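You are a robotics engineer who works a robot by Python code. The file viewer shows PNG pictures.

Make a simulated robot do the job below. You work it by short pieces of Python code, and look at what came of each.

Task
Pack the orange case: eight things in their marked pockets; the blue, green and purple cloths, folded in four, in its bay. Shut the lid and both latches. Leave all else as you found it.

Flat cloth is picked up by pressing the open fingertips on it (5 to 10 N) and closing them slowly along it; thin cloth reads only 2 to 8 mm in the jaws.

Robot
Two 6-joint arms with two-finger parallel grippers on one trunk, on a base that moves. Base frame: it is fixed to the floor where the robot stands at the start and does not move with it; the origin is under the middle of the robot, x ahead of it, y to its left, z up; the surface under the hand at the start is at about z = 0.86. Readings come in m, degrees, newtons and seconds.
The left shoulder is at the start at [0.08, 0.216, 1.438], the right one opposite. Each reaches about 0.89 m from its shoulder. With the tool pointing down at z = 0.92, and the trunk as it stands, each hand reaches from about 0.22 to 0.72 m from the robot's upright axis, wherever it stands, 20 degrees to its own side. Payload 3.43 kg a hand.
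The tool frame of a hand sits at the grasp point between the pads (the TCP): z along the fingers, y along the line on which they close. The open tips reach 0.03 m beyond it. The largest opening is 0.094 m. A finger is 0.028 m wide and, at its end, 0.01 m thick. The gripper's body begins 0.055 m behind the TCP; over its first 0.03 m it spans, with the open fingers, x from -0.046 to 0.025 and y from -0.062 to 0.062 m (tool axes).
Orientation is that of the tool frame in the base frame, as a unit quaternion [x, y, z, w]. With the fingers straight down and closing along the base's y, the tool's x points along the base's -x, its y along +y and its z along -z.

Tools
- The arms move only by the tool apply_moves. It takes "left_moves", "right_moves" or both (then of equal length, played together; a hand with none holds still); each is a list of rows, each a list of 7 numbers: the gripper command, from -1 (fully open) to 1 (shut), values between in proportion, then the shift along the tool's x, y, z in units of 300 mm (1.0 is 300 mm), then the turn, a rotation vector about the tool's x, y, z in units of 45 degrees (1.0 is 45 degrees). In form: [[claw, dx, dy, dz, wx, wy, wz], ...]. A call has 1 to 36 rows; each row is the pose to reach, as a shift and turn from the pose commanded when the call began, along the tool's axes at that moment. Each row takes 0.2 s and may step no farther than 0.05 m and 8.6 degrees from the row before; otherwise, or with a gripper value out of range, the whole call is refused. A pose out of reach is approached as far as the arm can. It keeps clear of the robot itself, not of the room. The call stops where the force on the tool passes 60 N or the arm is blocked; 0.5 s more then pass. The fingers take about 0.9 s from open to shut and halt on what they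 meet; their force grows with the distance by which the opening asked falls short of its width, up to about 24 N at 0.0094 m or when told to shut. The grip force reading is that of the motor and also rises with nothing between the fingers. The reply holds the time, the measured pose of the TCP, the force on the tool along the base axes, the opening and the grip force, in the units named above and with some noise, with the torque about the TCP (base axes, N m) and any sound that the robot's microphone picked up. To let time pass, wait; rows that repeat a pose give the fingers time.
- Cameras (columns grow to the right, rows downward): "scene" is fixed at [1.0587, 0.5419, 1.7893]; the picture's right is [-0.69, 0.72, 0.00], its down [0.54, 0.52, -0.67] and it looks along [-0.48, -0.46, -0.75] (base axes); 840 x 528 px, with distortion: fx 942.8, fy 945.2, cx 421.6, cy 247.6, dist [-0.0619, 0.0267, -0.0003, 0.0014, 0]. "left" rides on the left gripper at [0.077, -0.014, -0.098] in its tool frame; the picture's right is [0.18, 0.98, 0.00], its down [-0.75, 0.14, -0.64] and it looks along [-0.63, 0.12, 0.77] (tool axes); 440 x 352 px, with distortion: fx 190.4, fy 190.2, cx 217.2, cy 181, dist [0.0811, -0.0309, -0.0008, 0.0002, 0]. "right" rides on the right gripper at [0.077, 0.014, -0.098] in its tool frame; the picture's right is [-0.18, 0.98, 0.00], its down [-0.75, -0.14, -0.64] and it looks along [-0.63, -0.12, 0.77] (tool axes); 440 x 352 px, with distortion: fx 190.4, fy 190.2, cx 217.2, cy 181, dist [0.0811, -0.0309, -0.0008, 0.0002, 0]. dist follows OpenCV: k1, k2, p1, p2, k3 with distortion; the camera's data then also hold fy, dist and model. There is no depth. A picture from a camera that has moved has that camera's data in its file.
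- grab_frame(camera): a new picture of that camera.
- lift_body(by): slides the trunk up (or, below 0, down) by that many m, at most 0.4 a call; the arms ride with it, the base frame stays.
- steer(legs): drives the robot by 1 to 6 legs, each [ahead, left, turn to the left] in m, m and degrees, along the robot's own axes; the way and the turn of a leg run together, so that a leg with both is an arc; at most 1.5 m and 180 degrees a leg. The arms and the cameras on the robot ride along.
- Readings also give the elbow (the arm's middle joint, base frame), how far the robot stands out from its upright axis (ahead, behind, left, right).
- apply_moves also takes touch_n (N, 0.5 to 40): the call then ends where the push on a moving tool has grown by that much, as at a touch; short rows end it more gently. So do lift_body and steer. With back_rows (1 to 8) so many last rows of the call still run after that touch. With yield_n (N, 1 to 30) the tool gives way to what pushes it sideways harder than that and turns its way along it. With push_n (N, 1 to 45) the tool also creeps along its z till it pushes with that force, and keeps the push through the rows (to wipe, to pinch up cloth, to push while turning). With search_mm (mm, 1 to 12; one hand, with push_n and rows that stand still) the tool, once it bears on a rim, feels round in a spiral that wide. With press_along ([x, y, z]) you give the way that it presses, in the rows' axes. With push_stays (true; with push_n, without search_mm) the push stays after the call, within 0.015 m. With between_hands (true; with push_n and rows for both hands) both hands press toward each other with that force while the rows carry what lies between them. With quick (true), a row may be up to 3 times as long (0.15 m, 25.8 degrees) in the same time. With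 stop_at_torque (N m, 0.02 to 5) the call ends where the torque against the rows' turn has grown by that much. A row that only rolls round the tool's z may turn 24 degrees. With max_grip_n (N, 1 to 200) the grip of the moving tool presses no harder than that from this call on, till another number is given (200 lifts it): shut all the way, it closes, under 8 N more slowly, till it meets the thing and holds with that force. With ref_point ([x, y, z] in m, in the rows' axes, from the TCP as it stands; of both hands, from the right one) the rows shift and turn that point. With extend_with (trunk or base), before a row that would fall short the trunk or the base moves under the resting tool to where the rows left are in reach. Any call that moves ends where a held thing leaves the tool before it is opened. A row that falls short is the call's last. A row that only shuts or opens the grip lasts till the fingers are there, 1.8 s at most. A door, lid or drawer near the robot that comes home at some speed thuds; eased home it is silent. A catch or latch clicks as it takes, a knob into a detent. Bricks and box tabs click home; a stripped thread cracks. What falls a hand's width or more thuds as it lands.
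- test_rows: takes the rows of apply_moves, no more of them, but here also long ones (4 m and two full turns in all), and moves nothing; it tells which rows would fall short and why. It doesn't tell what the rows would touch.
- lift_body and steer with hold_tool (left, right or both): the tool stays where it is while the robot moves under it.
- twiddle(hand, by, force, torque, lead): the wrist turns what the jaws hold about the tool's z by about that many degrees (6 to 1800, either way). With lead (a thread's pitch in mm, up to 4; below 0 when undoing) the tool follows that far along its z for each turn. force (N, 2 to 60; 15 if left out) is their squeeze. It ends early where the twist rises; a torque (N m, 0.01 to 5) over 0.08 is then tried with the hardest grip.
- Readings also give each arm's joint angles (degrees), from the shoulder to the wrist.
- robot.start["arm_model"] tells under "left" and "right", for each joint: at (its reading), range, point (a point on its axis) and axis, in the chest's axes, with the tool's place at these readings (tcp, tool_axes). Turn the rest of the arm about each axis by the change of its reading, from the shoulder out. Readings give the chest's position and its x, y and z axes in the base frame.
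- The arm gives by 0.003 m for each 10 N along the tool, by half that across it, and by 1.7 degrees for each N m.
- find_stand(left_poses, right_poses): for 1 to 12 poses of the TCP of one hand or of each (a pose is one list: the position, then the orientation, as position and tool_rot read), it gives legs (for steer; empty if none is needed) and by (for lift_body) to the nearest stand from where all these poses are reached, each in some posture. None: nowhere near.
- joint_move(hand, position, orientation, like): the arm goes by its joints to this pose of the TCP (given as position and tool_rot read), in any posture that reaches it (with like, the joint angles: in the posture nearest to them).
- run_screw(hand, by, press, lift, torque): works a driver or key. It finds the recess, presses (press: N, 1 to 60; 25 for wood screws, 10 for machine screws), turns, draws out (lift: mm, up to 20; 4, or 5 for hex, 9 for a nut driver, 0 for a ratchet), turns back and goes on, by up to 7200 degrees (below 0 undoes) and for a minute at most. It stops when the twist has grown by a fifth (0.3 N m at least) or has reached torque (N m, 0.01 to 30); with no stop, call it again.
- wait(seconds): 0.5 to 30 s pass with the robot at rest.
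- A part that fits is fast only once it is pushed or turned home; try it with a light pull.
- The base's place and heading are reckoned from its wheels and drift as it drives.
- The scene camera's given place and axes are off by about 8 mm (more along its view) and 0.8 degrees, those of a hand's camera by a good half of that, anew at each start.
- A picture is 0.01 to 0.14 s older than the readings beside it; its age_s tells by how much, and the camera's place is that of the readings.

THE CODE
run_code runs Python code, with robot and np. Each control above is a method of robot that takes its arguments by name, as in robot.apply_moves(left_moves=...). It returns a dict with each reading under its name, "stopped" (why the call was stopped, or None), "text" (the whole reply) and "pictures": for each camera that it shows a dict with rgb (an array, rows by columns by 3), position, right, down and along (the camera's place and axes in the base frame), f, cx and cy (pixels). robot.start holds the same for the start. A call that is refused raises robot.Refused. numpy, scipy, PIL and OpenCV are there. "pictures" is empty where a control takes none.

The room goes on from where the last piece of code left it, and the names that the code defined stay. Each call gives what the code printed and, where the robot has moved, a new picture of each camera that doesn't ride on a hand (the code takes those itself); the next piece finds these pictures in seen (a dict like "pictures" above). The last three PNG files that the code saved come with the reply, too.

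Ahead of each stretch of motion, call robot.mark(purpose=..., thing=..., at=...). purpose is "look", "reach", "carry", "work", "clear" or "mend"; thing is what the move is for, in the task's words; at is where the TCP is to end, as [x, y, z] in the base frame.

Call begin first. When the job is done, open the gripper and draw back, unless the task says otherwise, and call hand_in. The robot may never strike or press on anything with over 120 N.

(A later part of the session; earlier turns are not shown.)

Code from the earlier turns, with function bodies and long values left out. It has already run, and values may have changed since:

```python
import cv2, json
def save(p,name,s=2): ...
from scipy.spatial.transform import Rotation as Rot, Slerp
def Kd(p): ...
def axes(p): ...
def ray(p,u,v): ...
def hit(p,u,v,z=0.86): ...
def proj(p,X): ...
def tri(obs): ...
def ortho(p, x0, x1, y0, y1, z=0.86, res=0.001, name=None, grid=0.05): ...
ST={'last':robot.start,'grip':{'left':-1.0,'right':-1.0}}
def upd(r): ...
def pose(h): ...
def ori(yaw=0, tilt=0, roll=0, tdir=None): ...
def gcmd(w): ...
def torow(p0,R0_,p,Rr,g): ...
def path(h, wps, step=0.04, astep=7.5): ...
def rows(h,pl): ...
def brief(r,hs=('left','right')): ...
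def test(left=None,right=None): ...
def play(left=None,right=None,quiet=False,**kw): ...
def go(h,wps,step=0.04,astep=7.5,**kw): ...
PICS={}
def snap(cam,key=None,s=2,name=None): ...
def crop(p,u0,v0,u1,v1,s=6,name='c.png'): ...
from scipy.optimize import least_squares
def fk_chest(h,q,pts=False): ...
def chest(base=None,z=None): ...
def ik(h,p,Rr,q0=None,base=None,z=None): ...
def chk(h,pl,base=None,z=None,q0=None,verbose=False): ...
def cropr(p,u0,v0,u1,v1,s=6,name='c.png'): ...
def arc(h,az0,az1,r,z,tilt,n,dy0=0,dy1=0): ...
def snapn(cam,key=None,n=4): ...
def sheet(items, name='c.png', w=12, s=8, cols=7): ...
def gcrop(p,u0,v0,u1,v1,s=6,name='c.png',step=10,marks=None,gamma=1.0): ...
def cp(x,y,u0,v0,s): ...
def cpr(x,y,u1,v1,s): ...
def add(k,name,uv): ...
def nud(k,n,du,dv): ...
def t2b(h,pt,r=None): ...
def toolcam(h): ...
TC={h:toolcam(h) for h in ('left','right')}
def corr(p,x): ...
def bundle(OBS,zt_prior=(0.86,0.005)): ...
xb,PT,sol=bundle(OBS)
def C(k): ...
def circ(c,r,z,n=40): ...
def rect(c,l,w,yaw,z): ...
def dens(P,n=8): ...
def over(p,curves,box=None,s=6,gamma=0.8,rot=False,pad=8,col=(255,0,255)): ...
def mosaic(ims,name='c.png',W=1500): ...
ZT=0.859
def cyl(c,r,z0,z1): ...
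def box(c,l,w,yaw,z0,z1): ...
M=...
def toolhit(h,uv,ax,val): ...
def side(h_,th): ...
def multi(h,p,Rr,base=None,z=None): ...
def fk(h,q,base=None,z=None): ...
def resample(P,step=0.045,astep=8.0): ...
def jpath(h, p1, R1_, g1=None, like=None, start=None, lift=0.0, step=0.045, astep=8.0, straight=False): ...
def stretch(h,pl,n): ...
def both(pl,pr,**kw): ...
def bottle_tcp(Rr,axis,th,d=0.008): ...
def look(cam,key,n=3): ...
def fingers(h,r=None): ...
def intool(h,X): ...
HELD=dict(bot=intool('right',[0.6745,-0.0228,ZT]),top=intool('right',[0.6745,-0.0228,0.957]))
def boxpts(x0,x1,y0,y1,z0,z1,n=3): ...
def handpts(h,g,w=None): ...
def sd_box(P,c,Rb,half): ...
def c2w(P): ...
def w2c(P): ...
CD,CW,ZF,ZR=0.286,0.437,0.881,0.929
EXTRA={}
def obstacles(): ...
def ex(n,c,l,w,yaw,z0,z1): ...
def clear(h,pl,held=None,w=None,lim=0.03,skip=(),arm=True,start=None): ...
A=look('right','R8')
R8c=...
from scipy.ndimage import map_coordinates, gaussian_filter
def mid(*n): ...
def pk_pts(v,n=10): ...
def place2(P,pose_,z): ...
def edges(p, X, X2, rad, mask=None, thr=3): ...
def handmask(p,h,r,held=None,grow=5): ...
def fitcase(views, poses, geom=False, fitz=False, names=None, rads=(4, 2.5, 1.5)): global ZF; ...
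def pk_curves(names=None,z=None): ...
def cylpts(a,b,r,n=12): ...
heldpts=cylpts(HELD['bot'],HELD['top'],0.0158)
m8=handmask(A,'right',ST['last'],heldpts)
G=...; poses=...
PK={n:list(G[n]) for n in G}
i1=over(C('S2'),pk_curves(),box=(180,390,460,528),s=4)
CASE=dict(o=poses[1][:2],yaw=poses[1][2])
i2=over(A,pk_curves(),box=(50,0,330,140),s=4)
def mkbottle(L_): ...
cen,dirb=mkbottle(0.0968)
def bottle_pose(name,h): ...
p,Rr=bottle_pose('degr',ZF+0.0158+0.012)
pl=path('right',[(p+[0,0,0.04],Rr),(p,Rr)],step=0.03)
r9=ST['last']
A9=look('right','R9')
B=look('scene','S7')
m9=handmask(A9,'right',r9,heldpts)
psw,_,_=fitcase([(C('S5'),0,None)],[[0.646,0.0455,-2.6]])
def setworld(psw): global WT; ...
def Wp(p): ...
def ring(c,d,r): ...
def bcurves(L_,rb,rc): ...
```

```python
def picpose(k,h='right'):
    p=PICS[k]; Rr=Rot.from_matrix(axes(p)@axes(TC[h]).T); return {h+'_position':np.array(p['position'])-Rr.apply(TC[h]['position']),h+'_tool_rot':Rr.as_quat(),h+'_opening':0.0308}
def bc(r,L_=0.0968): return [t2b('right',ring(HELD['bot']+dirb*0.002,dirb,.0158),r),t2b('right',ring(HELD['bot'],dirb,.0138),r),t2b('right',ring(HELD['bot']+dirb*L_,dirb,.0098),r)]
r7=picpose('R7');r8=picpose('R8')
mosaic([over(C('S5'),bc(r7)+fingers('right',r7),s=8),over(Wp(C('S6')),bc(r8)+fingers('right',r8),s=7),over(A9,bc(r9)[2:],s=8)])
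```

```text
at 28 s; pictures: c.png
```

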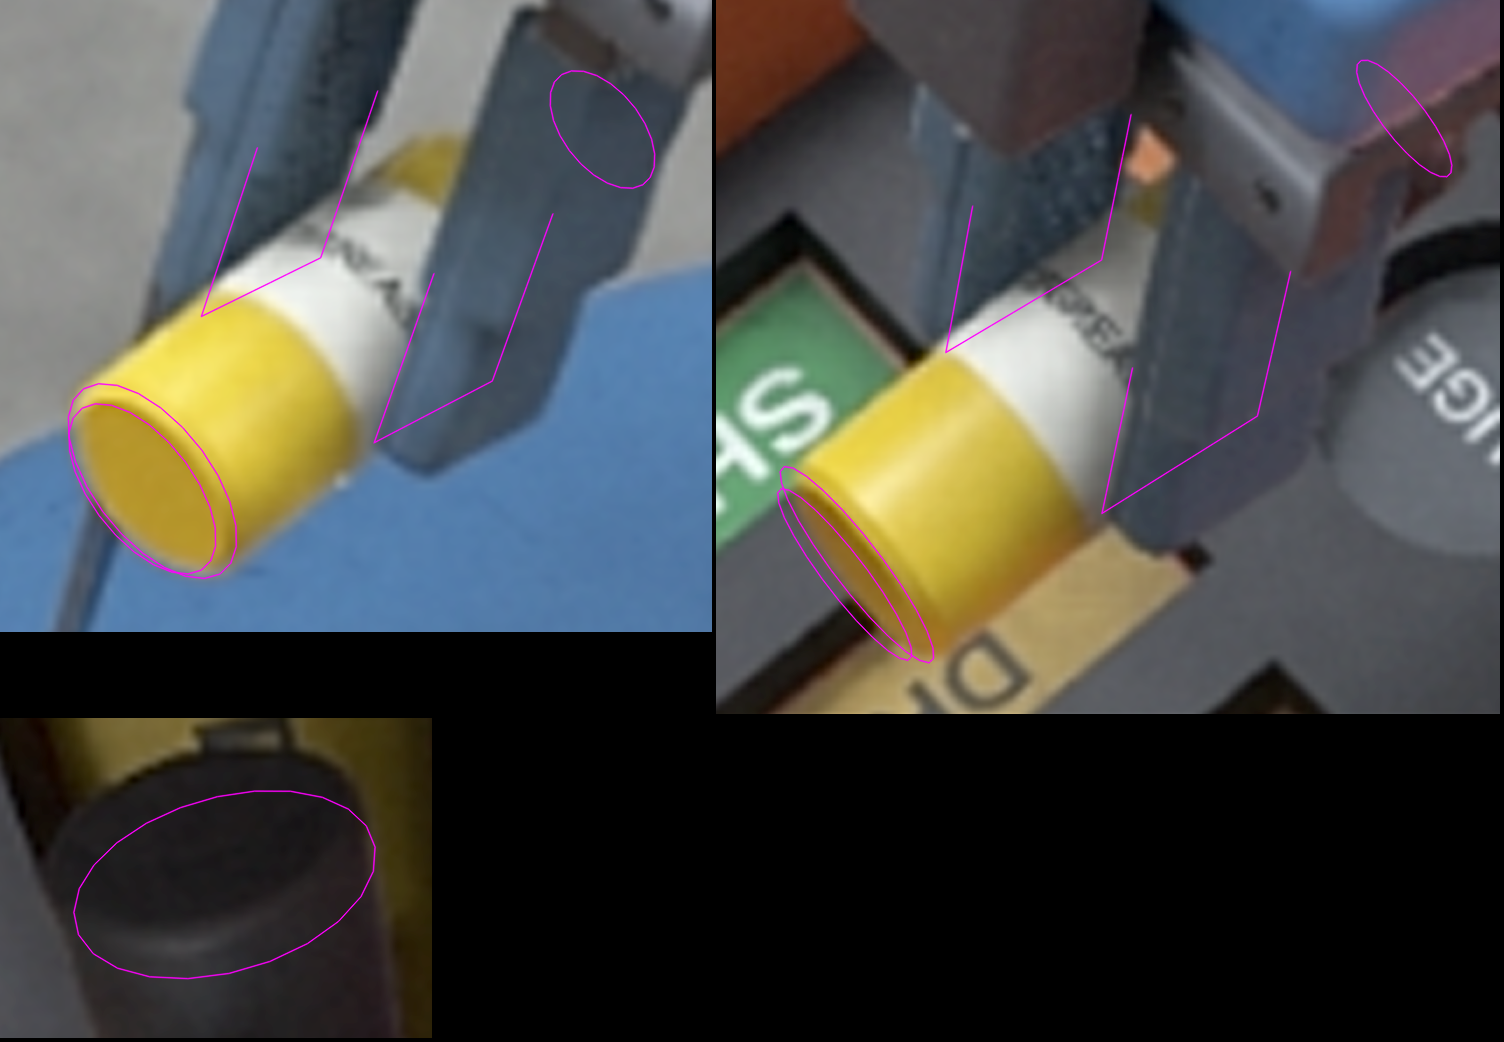

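```python
CASE=dict(o=np.array([0.6551,0.0456]),yaw=-3.0); ZF=0.8813; setworld(psw[0])
cen,dirb=mkbottle(0.099)
p,Rr=bottle_pose('degr',ZF+0.0103)
r=go('right',[(p+[0,0,0.012],Rr),(p,Rr,None,3)],touch_n=6)
print(p, t2b('right',cen))
A=look('right','R10');mosaic([over(A,pk_curves(['shims','oil','drift','degr']),box=(100,0,340,230),s=3)])
```

```text
t=29.5 stopped=None
 right p=[0.8644, 0.182, 0.9154] q=[0.028, 0.988, -0.003, 0.15] F=[0.4, -1.9, -1.3] open=0.0308 gf=24.0 j=[-46.3, 25.8, 0.0, 67.9, -13.2, -82.3, 49.9]
  >right joints allow a turn about the tool's z of: [120.0, -220.0]
[0.8644 0.1816 0.915 ] [0.8666 0.1821 0.892 ]
at 30 s; pictures: scene, c.png
```

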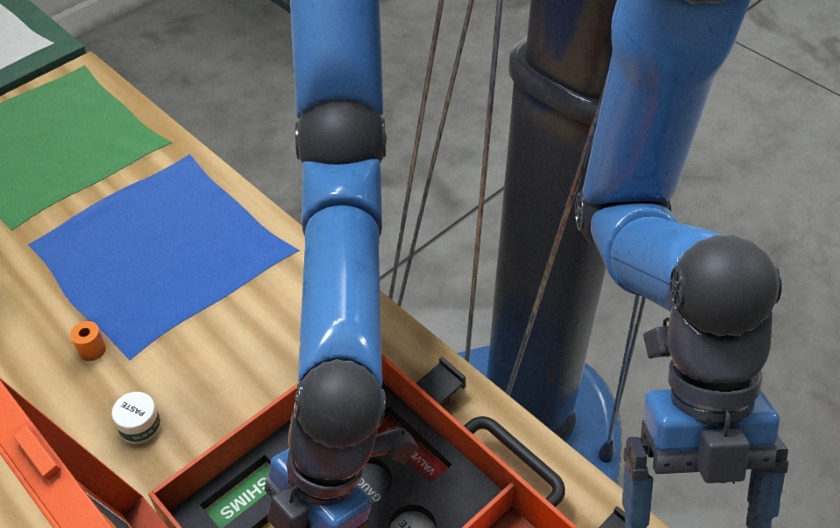

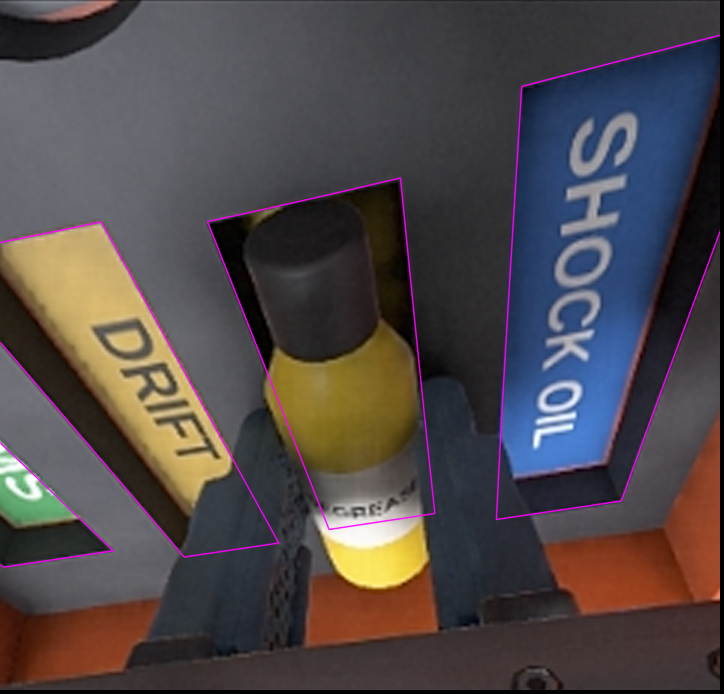

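```python
p,Rr=pose('right')
robot.mark(purpose='clear',thing='degreaser',at=list(map(float,p+[-0.01,0,0.08])))
go('right',[(p,Rr,gcmd(0.038))],quiet=True)
go('right',[(p+[0,0,0.03],Rr,None),(p+[-0.01,-0.01,0.09],Rr,gcmd(0.06))])
A=look('right','R11');mosaic([over(A,pk_curves(['shims','oil','drift','degr']),box=(0,0,440,230),s=3)])
```

```text
t=31.5 stopped=None
 right p=[0.8542, 0.1725, 1.0053] q=[0.028, 0.988, -0.004, 0.149] F=[-2.2, -1.9, -1.6] open=0.0597 gf=0.0 j=[-46.3, 24.9, 0.0, 85.5, -13.1, -98.8, 46.1]
  >right joints allow a turn about the tool's z of: [120.0, -210.0]
at 32 s; pictures: scene, c.png
```

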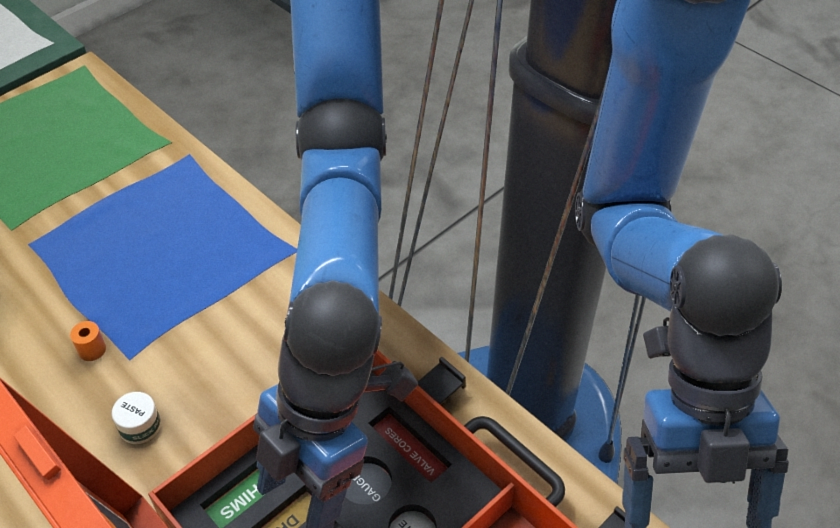

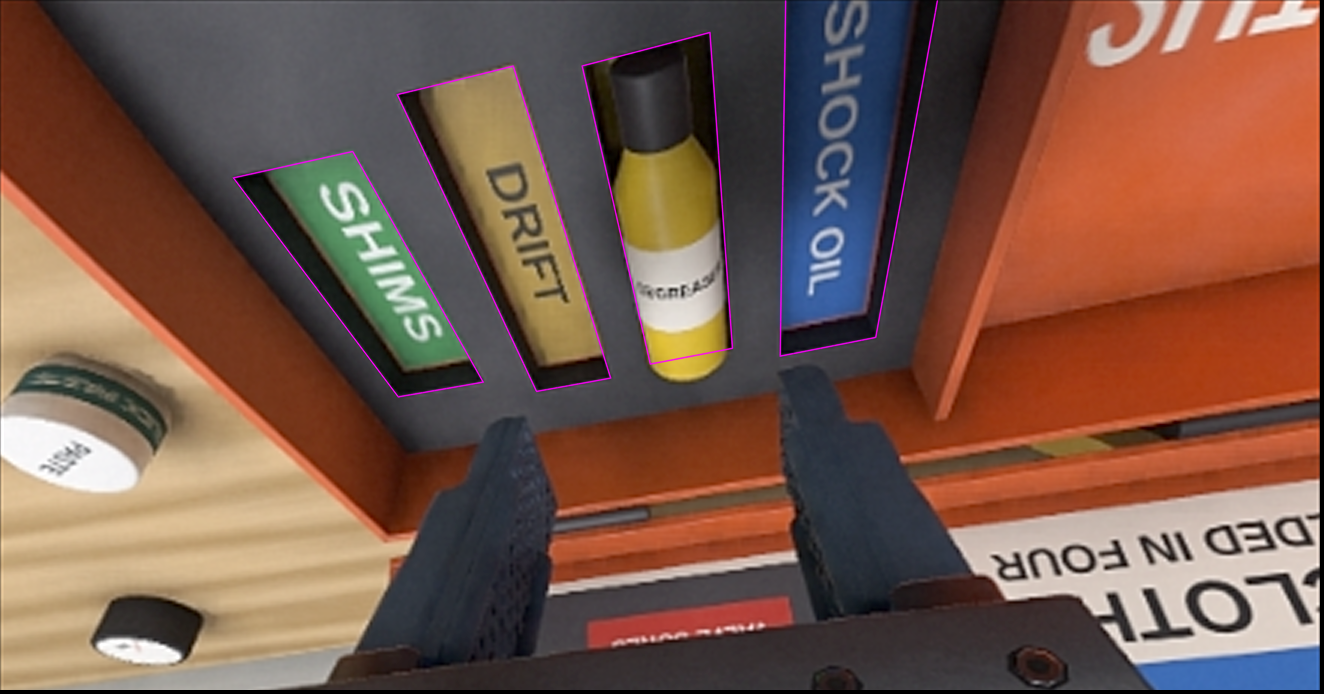

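```python
def W(P): return WT[0].apply(np.array(P,float))+WT[1]
for n in list(EXTRA): c,Rb,hf=EXTRA[n]; EXTRA[n]=(W(c),WT[0]*Rb,hf)
def pkex(n,top):
    v=PK[n]; ex(n+'_in',c2w([v[0],v[1],0]),v[2]-.003,v[-1]-.003,CASE['yaw'],ZT,top)
pkex('degr',0.897)
oil=W([0.890,-0.467,ZT+0.048]); Rg=side(-8,73); pg=bottle_tcp(Rg,oil,73,0.009); ppre=pg-Rg.apply([0,0,0.07])
print(oil,[np.round(q) for q in multi('right',ppre,Rg)])
pr,q1=jpath('right',ppre,Rg,gcmd(0.06),like=[50,0,0,90,90,-50,100],lift=0.05)
print(q1); clear('right',pr); test(right=pr)
```

```text
[ 0.8976 -0.4683  0.907 ] [array([  56.,   -8.,    0.,   91., -106.,   48.,  -85.]), array([ 56.,  -8.,   0.,  91.,  74., -48.,  95.])]
[ 56.143   -8.1372   0.      90.6168  73.8404 -47.9907  95.2412]
clearance mm: fing-lid -11@5, fing-oil 2@21, body-lid 3@5, fing-rightw 14@4, fing-back 25@4 | rows 24
right hand would fall short: row 24 (row 24: joint 6 at its end (1 is at the shoulder); short by 0.005 m and 48.0 degrees; another posture of the arm reaches the last pose; with extend_with the robot looks for a place from which the rows are in reach)
at 32 s; pictures: scene
```

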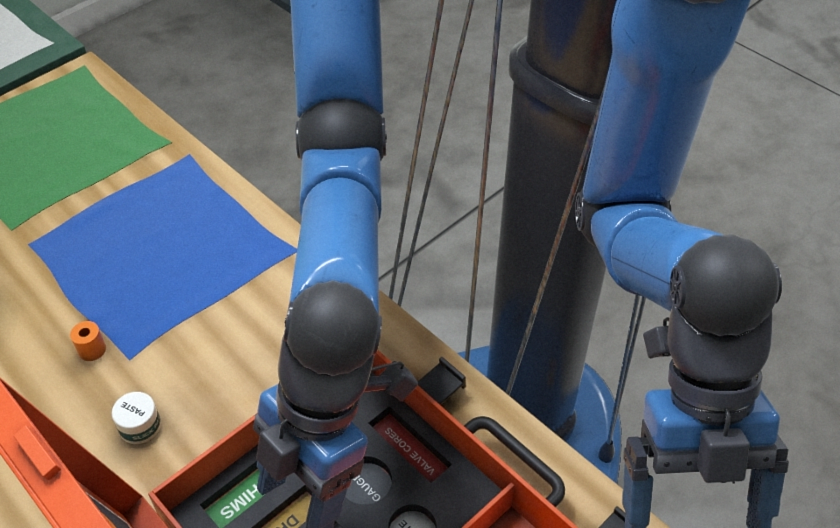

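```python
def rows(h,pl):
    p0,R0_=pose(h); out=[]; prev=np.zeros(3)
    for x in pl:
        row=torow(p0,R0_,*x); rv=np.array(row[4:]); n=np.linalg.norm(rv)
        if n>1e-6:
            alt=rv*(n-8)/n
            if np.linalg.norm(alt-prev)<np.linalg.norm(rv-prev): rv=alt
        prev=rv; out.append(row[:4]+list(rv))
    return out
def ok(h,pl):
    t=robot.test_rows(**{h+'_moves':rows(h,pl)})['text']
    if 'every row' not in t: print(t)
    return 'every row' in t
pr,q1=jpath('right',ppre,Rg,gcmd(0.06),like=[50,0,0,90,90,-50,100],lift=0.05,straight=True)
b=clear('right',pr); chk('right',pr)
if ok('right',pr) and min([d for d,i in b.values()]+[1])>0.015:
    robot.mark(purpose='reach',thing='shock oil',at=list(map(float,pg)))
    play(right=pr)
    A=look('right','R12')
    M['oil']=cyl(oil,0.0175,ZT,0.935)+[circ(oil,0.0105,0.972)]
    mosaic([over(A,M['oil']+fingers('right'),box=(0,0,440,230),s=3)])
```

```text
clearance mm: all > 30 | rows 24
right rows 24 max err 0.0000 at 0 qmin [ -42.  -12.    0.   91.   -9. -104.   49.] qmax [ 56.  21.   0. 122.  74. -48.  95.]
t=37.3 stopped=None
 right p=[0.8096, -0.4559, 0.9371] q=[0.802, -0.057, 0.593, 0.041] F=[-2.3, -1.6, -3.1] open=0.0597 gf=0.0 j=[55.9, -8.0, 0.0, 90.7, 73.6, -47.8, 95.7]
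  >right joints allow a turn about the tool's z of: [70.0, -260.0]
at 37 s; pictures: scene, c.png
```

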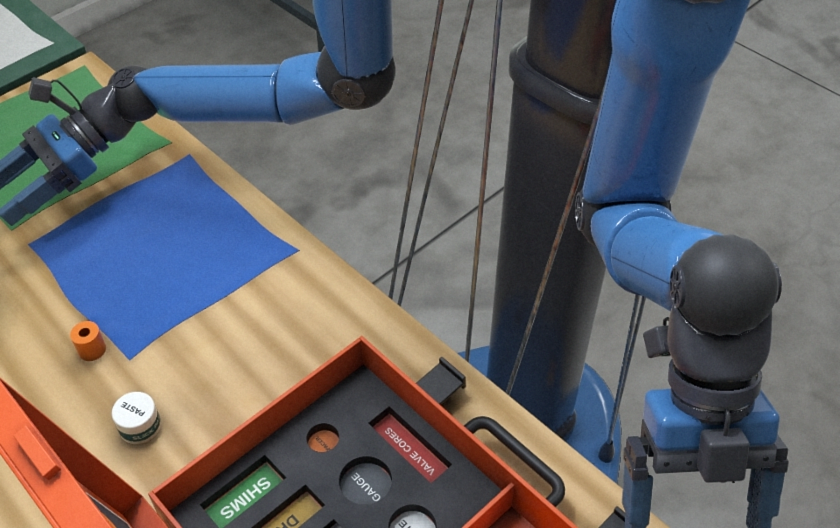

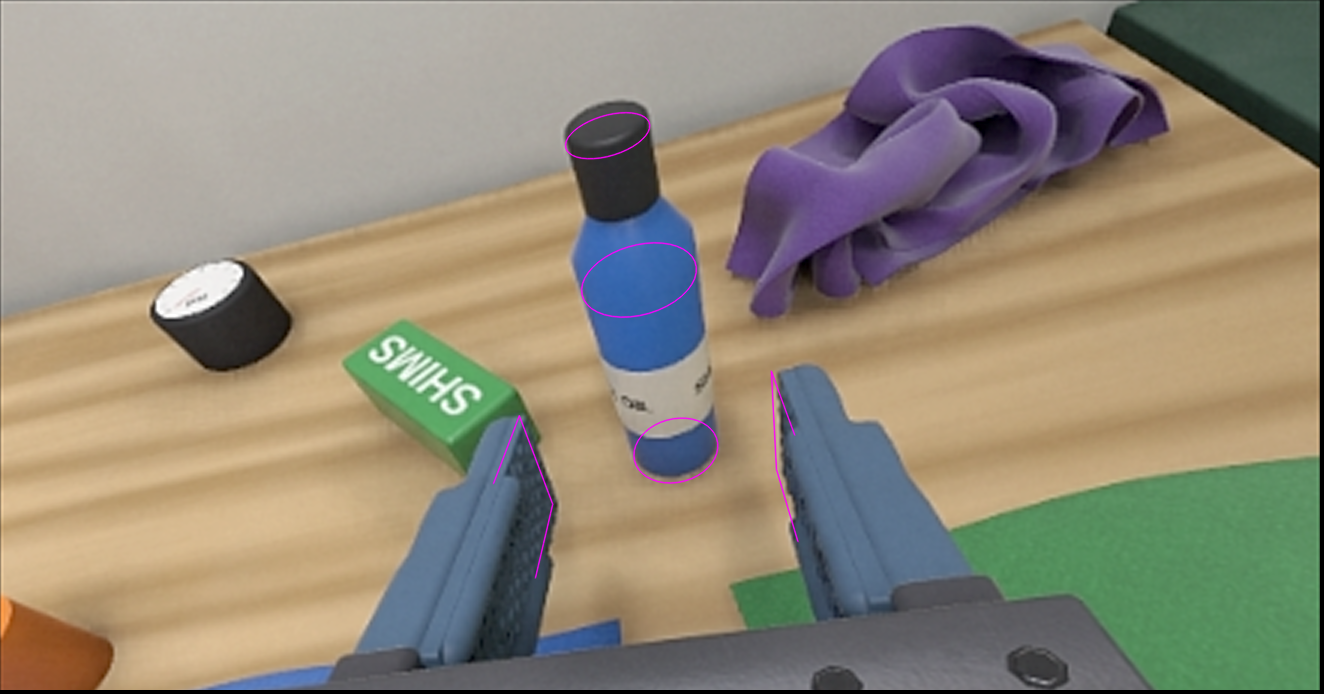

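```python
X=hit(A,*cp(606,123,0,0,3),ZT+0.1135); print(X, hit(A,*cp(675,477,0,0,3),ZT))
oil=np.array([0.9002,-0.4683,ZT+0.049]); pg=bottle_tcp(Rg,oil,73,0.009)
M['oil']=cyl(oil,0.0175,ZT+.002,0.938)+[circ(oil,0.0105,ZT+.1135)]
i0=over(A,M['oil'],s=4)
robot.mark(purpose='reach',thing='shock oil',at=list(map(float,pg)))
r=go('right',[(pg-Rg.apply([0,0,0.045]),Rg,gcmd(0.055)),(pg,Rg,None,3)],step=0.026,quiet=True)
r=go('right',[(pg,Rg,1.0)])
HELD=dict(bot=intool('right',[*oil[:2],ZT]),top=intool('right',[*oil[:2],ZT+.1135])); print(HELD)
A=look('right','R13')
mosaic([i0,over(A,M['oil']+fingers('right'),box=(130,0,320,230),s=3)])
```

```text
[ 0.9023 -0.469   0.9725] [ 0.8831 -0.4652  0.859 ]
t=40.1 stopped=None
 right p=[0.8764, -0.4654, 0.9166] q=[0.802, -0.056, 0.593, 0.041] F=[-2.0, -3.0, -2.3] open=0.0351 gf=24.3 j=[47.5, 0.7, 0.0, 77.7, 77.2, -38.7, 92.6]
  >right joints allow a turn about the tool's z of: [80.0, -260.0]
{'bot': array([-0.048 , -0.0004,  0.0398]), 'top': array([ 0.0605, -0.0005,  0.0065])}
at 40 s; pictures: scene, c.png
```

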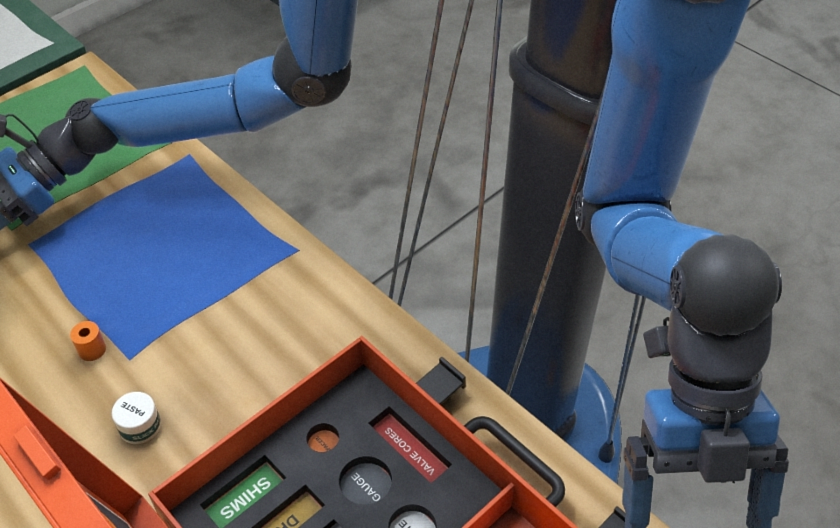

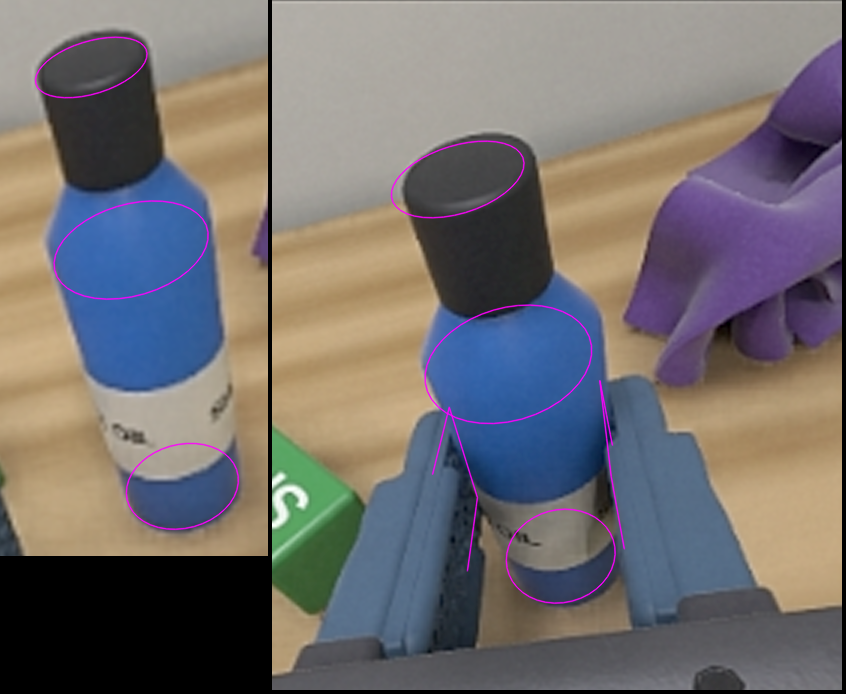

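```python
HELD['bot'][1]=0.0002;HELD['top'][1]=0.0005; EXTRA.pop('oil',None)
cen,dirb=mkbottle(0.1152); heldpts=cylpts(HELD['bot'],HELD['top'],0.0178)
p,Rr=bottle_pose('oil',ZF+0.0178+0.012)
p0,R0_=pose('right')
up=path('right',[(p0+[-0.02,0.01,0.08],None,None)],step=0.03)
q0=ik('right',up[-1][0],up[-1][1])[0]
pr,q1=jpath('right',p+[-0.01,-0.02,0.075],Rr,start=(*up[-1],q0),like=[-46,25,0,80,-13,-90,49],lift=0.03,straight=True)
pr=up+pr+[(p+[0,0,0.045],Rr,1.),(p+[0,0,0.018],Rr,1.),(p,Rr,1.)]
b=clear('right',pr,heldpts,0.035,skip=('table',))
if ok('right',pr) and min([d for d,i in b.values()]+[1])>0.003:
    robot.mark(purpose='carry',thing='shock oil',at=list(map(float,p-[0,0,0.018])))
    play(right=pr); A=look('right','R14'); m=handmask(A,'right',ST['last'],heldpts)
    ps,_,z=fitcase([(A,0,m)],[[*CASE['o'],CASE['yaw']]],names=['oil','drift','shims'])
    mosaic([over(A,pk_curves(['oil','drift','degr'])+bcurves(0.1135,.0178,.011),box=(0,0,440,230),s=2)])
```

```text
clearance mm: fing-divider 4@29, held-foam 12@29, held-divider 13@29, fing-degr_in 14@29, held-back 19@28, fing-foam 21@29, held-degr_in 25@29, held-lid 30@29 | rows 30
t=46.6 stopped=None
 right p=[0.8683, 0.2378, 0.9351] q=[0.025, 0.989, -0.002, 0.149] F=[0.9, -0.4, 0.4] open=0.0351 gf=24.2 j=[-49.8, 34.6, 0.0, 56.8, -13.6, -80.9, 53.6]
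  >right joints allow a turn about the tool's z of: [110.0, -220.0]
fit: n 76 median px 0.14 poses [[ 0.6552  0.0457 -2.9895]] z 0.8813
at 47 s; pictures: scene, c.png
```

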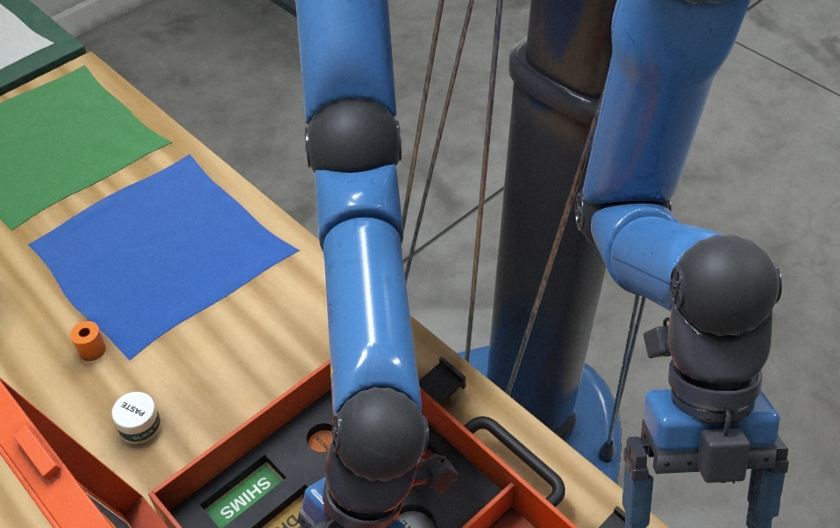

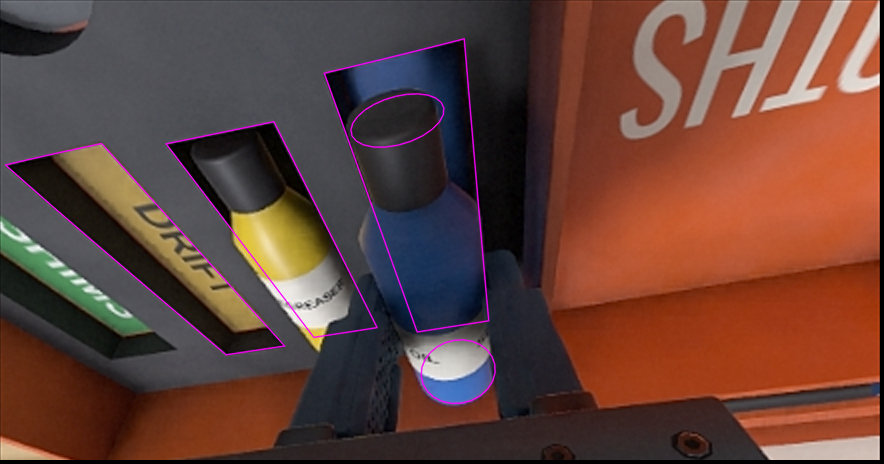

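```python
print('divider foot',w2c(hit(C('R8'),*cp(888,375,0,0,3),ZF)),w2c(hit(A,*cp(524,200,0,0,2),ZF)))
X,e=tri([(C('R8'),*cp(909,421,0,0,3)),(C('R9'),*cp(658,380,0,0,2)),(C('R11'),*cp(942,418,0,0,3))]);print('divider top',w2c(X),e)
p,Rr=bottle_pose('oil',ZF+0.0103)
r=go('right',[(p+[0,0,0.012],Rr),(p,Rr,None,3)],touch_n=6)
print(p)
if not r['stopped']:
    robot.mark(purpose='clear',thing='shock oil',at=list(map(float,p+[-0.01,-0.02,0.09])))
    go('right',[(p,Rr,gcmd(0.0395))],quiet=True)
    go('right',[(p+[0,0,0.03],Rr,None),(p+[-0.01,-0.03,0.09],Rr,gcmd(0.06))])
A=look('right','R15');mosaic([over(A,pk_curves(['shims','oil','drift','degr']),box=(0,0,440,230),s=2)])
```

```text
divider foot [0.2824 0.2413 0.8813] [0.1959 0.2389 0.8813]
divider top [0.2822 0.2424 0.9133] [0.0002437885308389594, 8.918753396148633e-05, 0.00031307639347753313]
t=48.1 stopped=None
 right p=[0.8697, 0.2366, 0.9156] q=[0.025, 0.989, -0.005, 0.144] F=[-1.9, -2.7, -2.5] open=0.0351 gf=23.5 j=[-49.6, 35.6, 0.0, 51.5, -13.6, -77.3, 54.3]
  >right joints allow a turn about the tool's z of: [110.0, -220.0]
[0.8695 0.2372 0.9156]
t=51.1 stopped=None
 right p=[0.86, 0.2061, 1.006] q=[0.028, 0.989, -0.002, 0.148] F=[0.2, -2.1, -2.9] open=0.0601 gf=0.1 j=[-48.3, 29.6, 0.0, 77.9, -13.1, -96.4, 48.7]
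  >right joints allow a turn about the tool's z of: [120.0, -220.0]
at 51 s; pictures: scene, c.png
```

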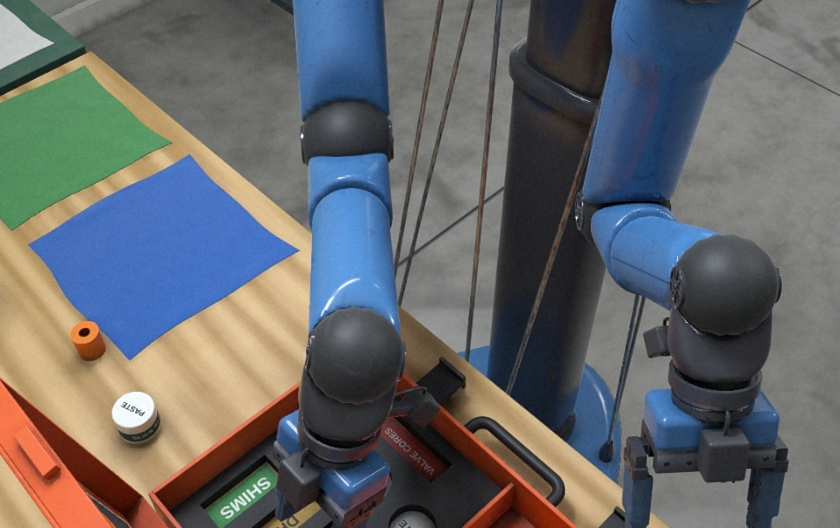

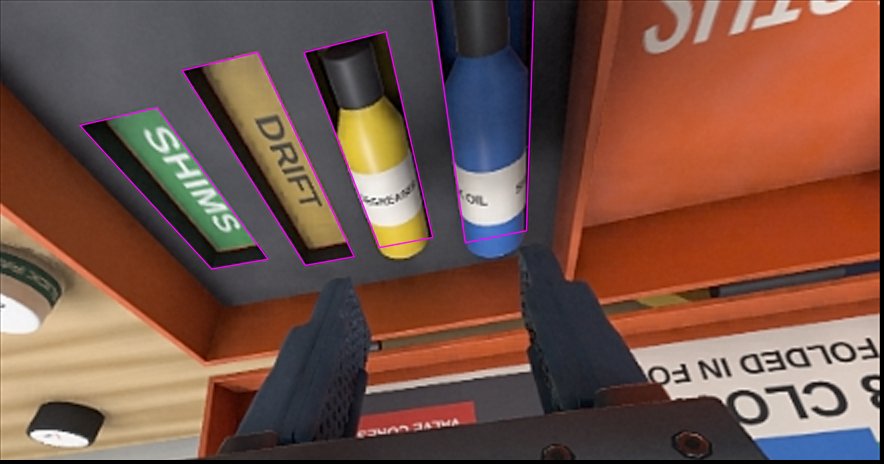

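```python
pkex('oil',0.901)
for z in (0.889,0.893): print([hit(C('R12'),*cp(*xy,0,0,3),z)[:2] for xy in [(343,364),(405,320),(517,391),(447,446)]])
sh=W([0.940,-0.372,0]); Rg=ori(-56.5)
pr,q1=jpath('right',[sh[0],sh[1],0.975],Rg,-1.0,like=[20,20,0,70,0,-95,35],lift=0.02,straight=True)
b=clear('right',pr); chk('right',pr)
if ok('right',pr) and min([d for d,i in b.values()]+[1])>0.015:
    robot.mark(purpose='reach',thing='shims',at=[float(sh[0]),float(sh[1]),0.908])
    play(right=pr)
    A=look('right','R16')
    M['shims']=box(sh,0.0835,0.035,33.6,ZT,0.891)
    mosaic([over(A,M['shims'],s=6),over(C('R12'),M['shims'],s=6)])
```

```text
[array([ 0.9687, -0.3374]), array([ 0.9891, -0.3648]), array([ 0.9213, -0.4136]), array([ 0.9014, -0.3849])]
[array([ 0.9624, -0.3407]), array([ 0.9822, -0.3674]), array([ 0.9163, -0.4149]), array([ 0.8969, -0.3869])]
clearance mm: fing-lid 29@5 | rows 14
right rows 14 max err 0.0000 at 5 qmin [ -45.   18.    0.   72.  -13. -111.   36.] qmax [  21.   31.    0.   99.   -0. -100.   48.]
t=54.4 stopped=None
 right p=[0.9482, -0.3753, 0.9754] q=[0.472, 0.882, 0.001, -0.004] F=[-0.9, 0.6, -0.2] open=0.092 gf=0.0 j=[20.9, 30.8, 0.0, 72.2, 0.1, -103.3, 35.3]
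  >right joints allow a turn about the tool's z of: [130.0, -200.0]
at 54 s; pictures: scene, c.png
```

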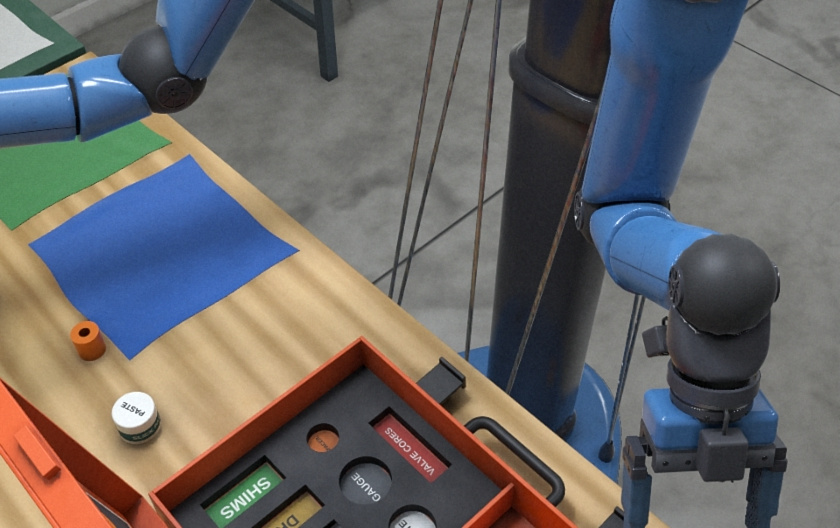

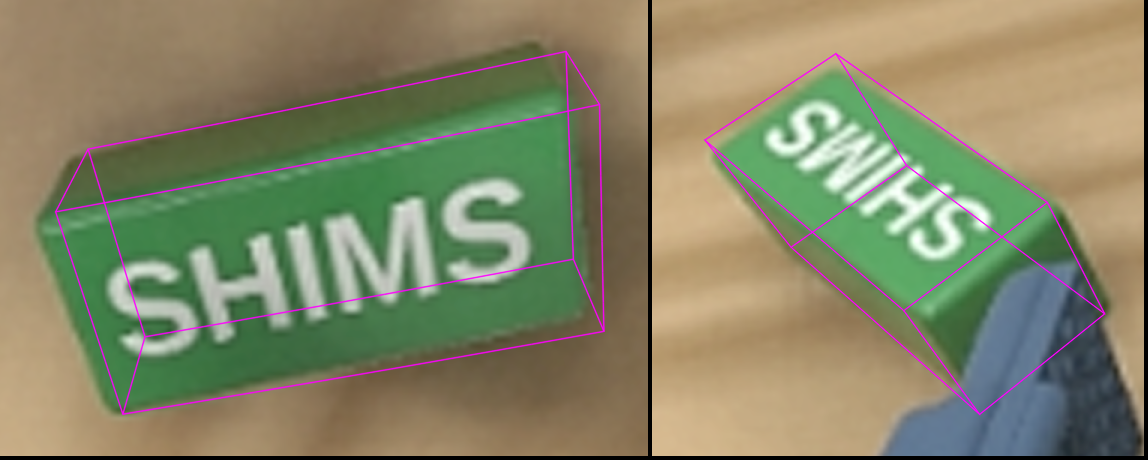

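```python
from scipy.spatial import ConvexHull
def hull2(p,X):
    u=proj(p,X); h=ConvexHull(u); return u[h.vertices],h.equations
def edges2(p,u,n,rad,mask=None,thr=4):
    im=gaussian_filter(p['rgb'].astype(float),(0.5,0.5,0));H,W_=im.shape[:2]; s=np.arange(-rad,rad+.01,.125)
    S=u[:,None]+n[:,None]*s[None,:,None]
    pr_=np.stack([map_coordinates(im[...,c],[S[...,1],S[...,0]],order=3,mode='nearest') for c in range(3)],-1)
    g=np.linalg.norm(np.gradient(pr_,.125,axis=1),axis=2);E=[]
    for i in range(len(u)):
        if not((rad+1<u[i,0]<W_-rad-1)and(rad+1<u[i,1]<H-rad-1)) or (mask is not None and mask[int(u[i,1]),int(u[i,0])]): continue
        pk=[j for j in range(1,len(s)-1) if g[i,j]>=g[i,j-1] and g[i,j]>g[i,j+1] and g[i,j]>thr]
        if pk: E.append(S[i,max(pk,key=lambda j:min(g[i,j],25)*np.exp(-(s[j]/rad)**2))])
    return np.array(E).reshape(-1,2)
def silfit(model,x0,sig,views,rads=(5,3,2,1.5),show='c.png',s=5):
    x=np.array(x0,float);x0=x.copy();sig=np.array(sig,float)
    for rad in rads:
        D=[]
        for p,mask in views:
            V,_=hull2(p,model(x));V2=np.vstack([V,V[:1]]);L_=np.r_[0,np.cumsum(np.linalg.norm(np.diff(V2,axis=0),axis=1))]
            t=np.linspace(0,L_[-1],70,endpoint=False);i=np.searchsorted(L_,t,side='right')-1;d=V2[i+1]-V2[i];ln=np.linalg.norm(d,axis=1)[:,None]
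            D.append((p,edges2(p,V2[i]+d/ln*(t-L_[i])[:,None],np.c_[d[:,1],-d[:,0]]/ln,rad,mask)))
        def f(y):
            xx=x0+y*sig; res=[]
            for p,E in D:
                _,eq=hull2(p,model(xx)); res.append((E@eq[:,:2].T+eq[:,2]).max(1)/0.5)
            return np.concatenate(res+[y*2])
        so=least_squares(f,(x-x0)/sig,loss='cauchy',f_scale=1.5,diff_step=None,max_nfev=40); x=x0+so.x*sig
    print('sil',x,'median px %.2f'%(0.5*np.median(np.abs(so.fun))))
    ims=[]
    for p,mask in views:
        X=model(x);u=proj(p,X);h=ConvexHull(u).vertices; c=X[np.r_[h,h[0]]]
        ims.append(over(p,[dens(c,3) if len(c)>=12 else c],s=s,pad=8))
    if show: mosaic(ims,show)
    return x,ims
def bbox3(l,w,h,b=0.002):
    P=[]
    for sx in (1,-1):
        for sy in (1,-1):
            for sz in (1,-1):
                c=np.array([sx*(l/2-b),sy*(w/2-b),sz*(h/2-b)])
                for d in ([1,0,0],[0,1,0],[0,0,1],[.707,.707,0],[.707,0,.707],[0,.707,.707],[.577,.577,.577]): P.append(c+b*np.array(d)*[sx,sy,sz])
    return np.array(P)
def mbox(x): return Rot.from_euler('z',x[2],degrees=True).apply(bbox3(x[3],x[4],x[5]))+[x[0],x[1],ZT+x[5]/2]
def pm(k,h='right',o=0.06,held=None):
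    r=picpose(k,h); r[h+'_opening']=o; return handmask(C(k),h,r,held,3)
xs,_=silfit(mbox,[0.9445,-0.3765,35,0.0835,0.035,0.031],[.005,.005,3,.001,.001,.004],[(A,pm('R16',o=0.094)),(C('R12'),pm('R12'))])
```

```text
sil [ 0.9449 -0.375  35.8065  0.0843  0.0357  0.0321] median px 0.25
at 54 s; pictures: c.png
```

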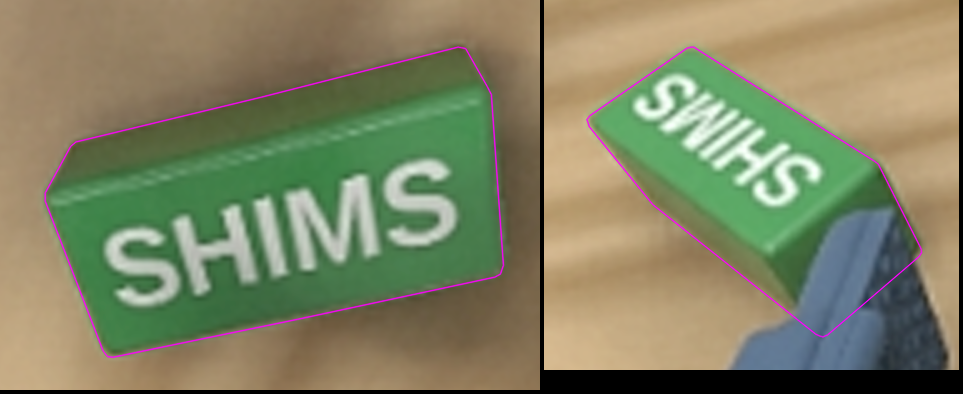

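```python
Rg=ori(xs[2]-90); pg=np.array([xs[0],xs[1],ZT+0.0172+0.03])
go('right',[(pg+[0,0,0.025],Rg,-1),(pg,Rg,None,2)],step=0.03,quiet=True)
r=go('right',[(pg,Rg,1.0)])
cen=intool('right',[xs[0],xs[1],ZT+xs[5]/2]); print(cen)
def mheld(x,r,dims): return t2b('right',Rot.from_euler('z',x[2],degrees=True).apply(bbox3(dims[1],dims[0],dims[2]))+[x[0],x[1],cen[2]],r)
A=look('right','R17'); r17=picpose('R17')
xh,_=silfit(lambda x:mheld(x,r17,xs[3:6]),[cen[0],0,0],[.002,.001,1],[(A,pm('R17',o=0.084))],s=3)
```

```text
t=57.4 stopped=None
 right p=[0.945, -0.3751, 0.9066] q=[0.457, 0.889, 0.0, 0.0] F=[-0.4, -1.5, 2.2] open=0.0842 gf=23.7 j=[21.1, 29.9, 0.0, 61.1, 0.0, -91.1, 33.2]
  >right joints allow a turn about the tool's z of: [140.0, -200.0]
[ 0.0002 -0.      0.0316]
sil [ 0.0009  0.0003 -0.1703] median px 0.37
at 57 s; pictures: scene, c.png
```

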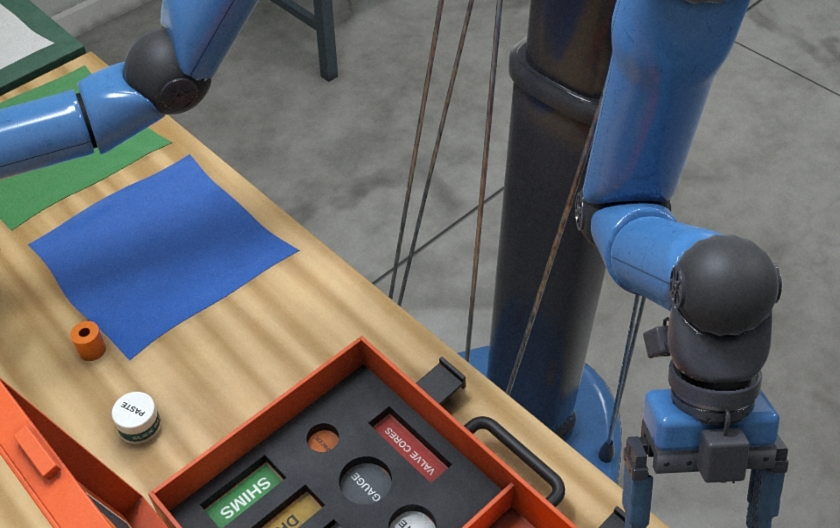

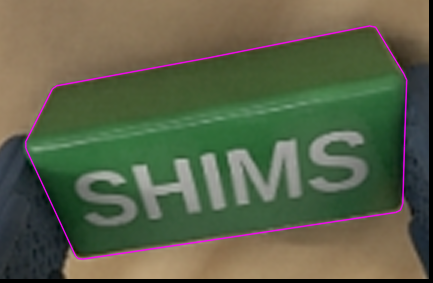

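```python
EXTRA.pop('shims',None)
cen=np.array([0.0007,0.0001,0.0316]); heldpts=boxpts(-.018,.018,-.042,.042,cen[2]-.016,cen[2]+.016,4)
def carry(h,p1,R1_,zc,held,w,like=None,via=None,**kw):
    p0,R0_=pose(h); g=ST['grip'][h]
    yaw=kw.get('turn',None)
    pts=[p0,np.r_[p0[:2],(p0[2]+zc)/2+0.01]]+(via or [np.r_[p0[:2]*0.88+p1[:2]*0.12,zc],np.r_[p0[:2]*0.1+p1[:2]*0.9,zc]])+[np.r_[p1[:2],zc-0.012],np.r_[p1[:2],(zc+p1[2])/2-0.01],p1]
    L_=np.r_[0,np.cumsum(np.linalg.norm(np.diff(np.array(pts[1:-2]),axis=0),axis=1))]; fr=np.r_[0,L_/L_[-1],1,1]
    rv=(R0_.inv()*R1_).as_rotvec()
    if kw.get('longway'): n=np.linalg.norm(rv); rv=rv*(n-2*np.pi)/n
    P=[(np.array(a,float),R0_*Rot.from_rotvec(rv*f),g) for a,f in zip(pts,fr)]
    out=[]
    for a,b in zip(P[:-1],P[1:]): out+=resample([a,b],0.045,8.2)
    return out
Rp=ori(CASE['yaw']+90)
def pocket_tcp(name,Rr,zbot,hh): return c2w([*PK[name][:2],zbot+hh/2])-Rr.apply(cen)
p=pocket_tcp('shims',Rp,ZF+0.008,0.032)
pr=carry('right',p,Rp,0.995,heldpts,0.084)
b=clear('right',pr,heldpts,0.084,skip=('table',)); chk('right',pr)
if ok('right',pr) and min([d for d,i in b.values()]+[1])>0.003:
    robot.mark(purpose='carry',thing='shims',at=list(map(float,p-[0,0,0.023])))
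    play(right=pr); A=look('right','R18'); m=handmask(A,'right',ST['last'],heldpts)
    ps,_,z=fitcase([(A,0,m)],[[*CASE['o'],CASE['yaw']]],names=['spacer','drift','shims','gauge'])
    print(p,t2b('right',cen))
    mosaic([over(A,pk_curves(['shims','drift','spacer'])+[t2b('right',rect(cen,.0355,.084,0,cen[2]+.016))],box=(0,0,440,230),s=2)])
```

```text
clearance mm: held-foam 8@22, held-rightw 10@20, fing-rightw 21@21, fing-back 21@22, fing-foam 26@22, held-back 27@18, fing-lid 30@18 | rows 23
right rows 23 max err 0.0000 at 6 qmin [ -32.   18.    0.   66.   -0. -114.  -55.] qmax [ 21.  30.   0.  96.  -0. -96.  33.]
t=62.4 stopped=None
 right p=[0.8603, 0.0749, 0.9364] q=[-0.689, 0.725, 0.0, 0.001] F=[-0.5, -1.3, -0.3] open=0.0842 gf=24.0 j=[-32.3, 21.2, 0.0, 80.4, 0.0, -101.5, -54.9]
  >right joints allow a turn about the tool's z of: [220.0, -110.0]
fit: n 62 median px 0.33 poses [[ 0.653   0.0453 -2.9814]] z 0.8813
[0.8612 0.0747 0.9369] [0.8602 0.0742 0.9048]
at 62 s; pictures: scene, c.png
```

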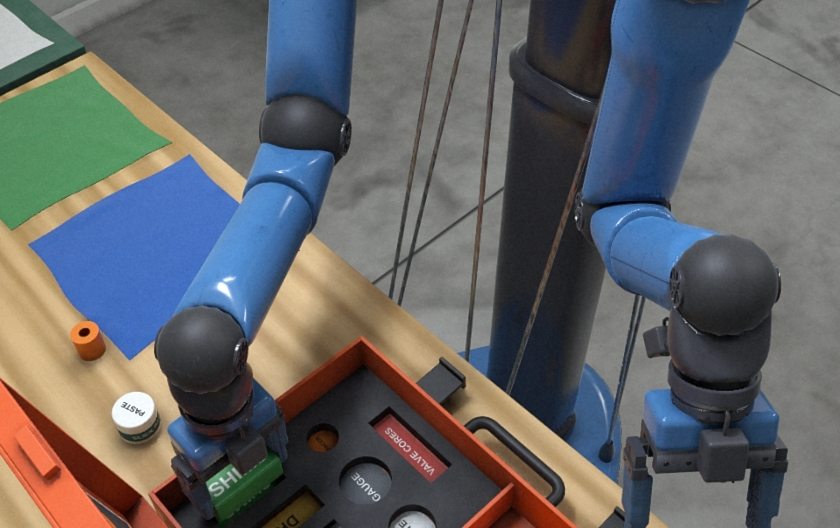

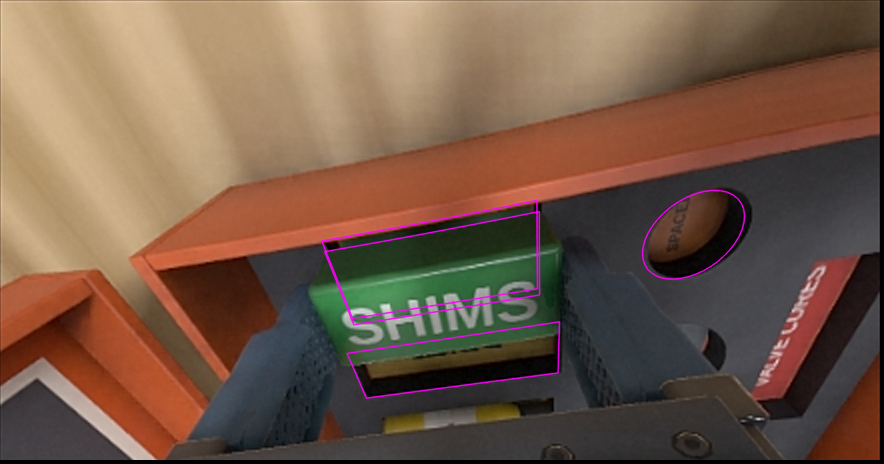

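```python
B=Wp(look('scene','S8')); r18=picpose('R18')
xh,i1=silfit(lambda x:t2b('right',Rot.from_euler('z',x[2],degrees=True).apply(bbox3(.0355,.084,.032))+[x[0],x[1],cen[2]],r18),[cen[0],0,0],[.002,.001,1],[(A,pm('R18',o=0.086))],s=3,show=None)
ps2,_,z=fitcase([(B,0,handmask(B,'right',ST['last'],heldpts))],[[*CASE['o'],CASE['yaw']]],names=['spacer','valve','gauge','paste'])
old=dict(CASE);CASE=dict(o=ps[0][:2],yaw=ps[0][2])
hb=[t2b('right',rect(cen,.0355,.084,0,cen[2]+s*.016),r18) for s in (1,-1)]
i2=over(A,pk_curves(['shims','drift','spacer','gauge']),box=(140,85,390,215),s=5,gamma=0.5)
CASE=old
mosaic([i2,over(B,hb+pk_curves(['drift']),box=(190,440,320,528),s=6,gamma=0.55)],W=1300)
```

```text
sil [ 0.0008 -0.     -0.2296] median px 0.14
fit: n 128 median px 0.12 poses [[ 0.655   0.0458 -3.0725]] z 0.8813
at 62 s; pictures: c.png
```

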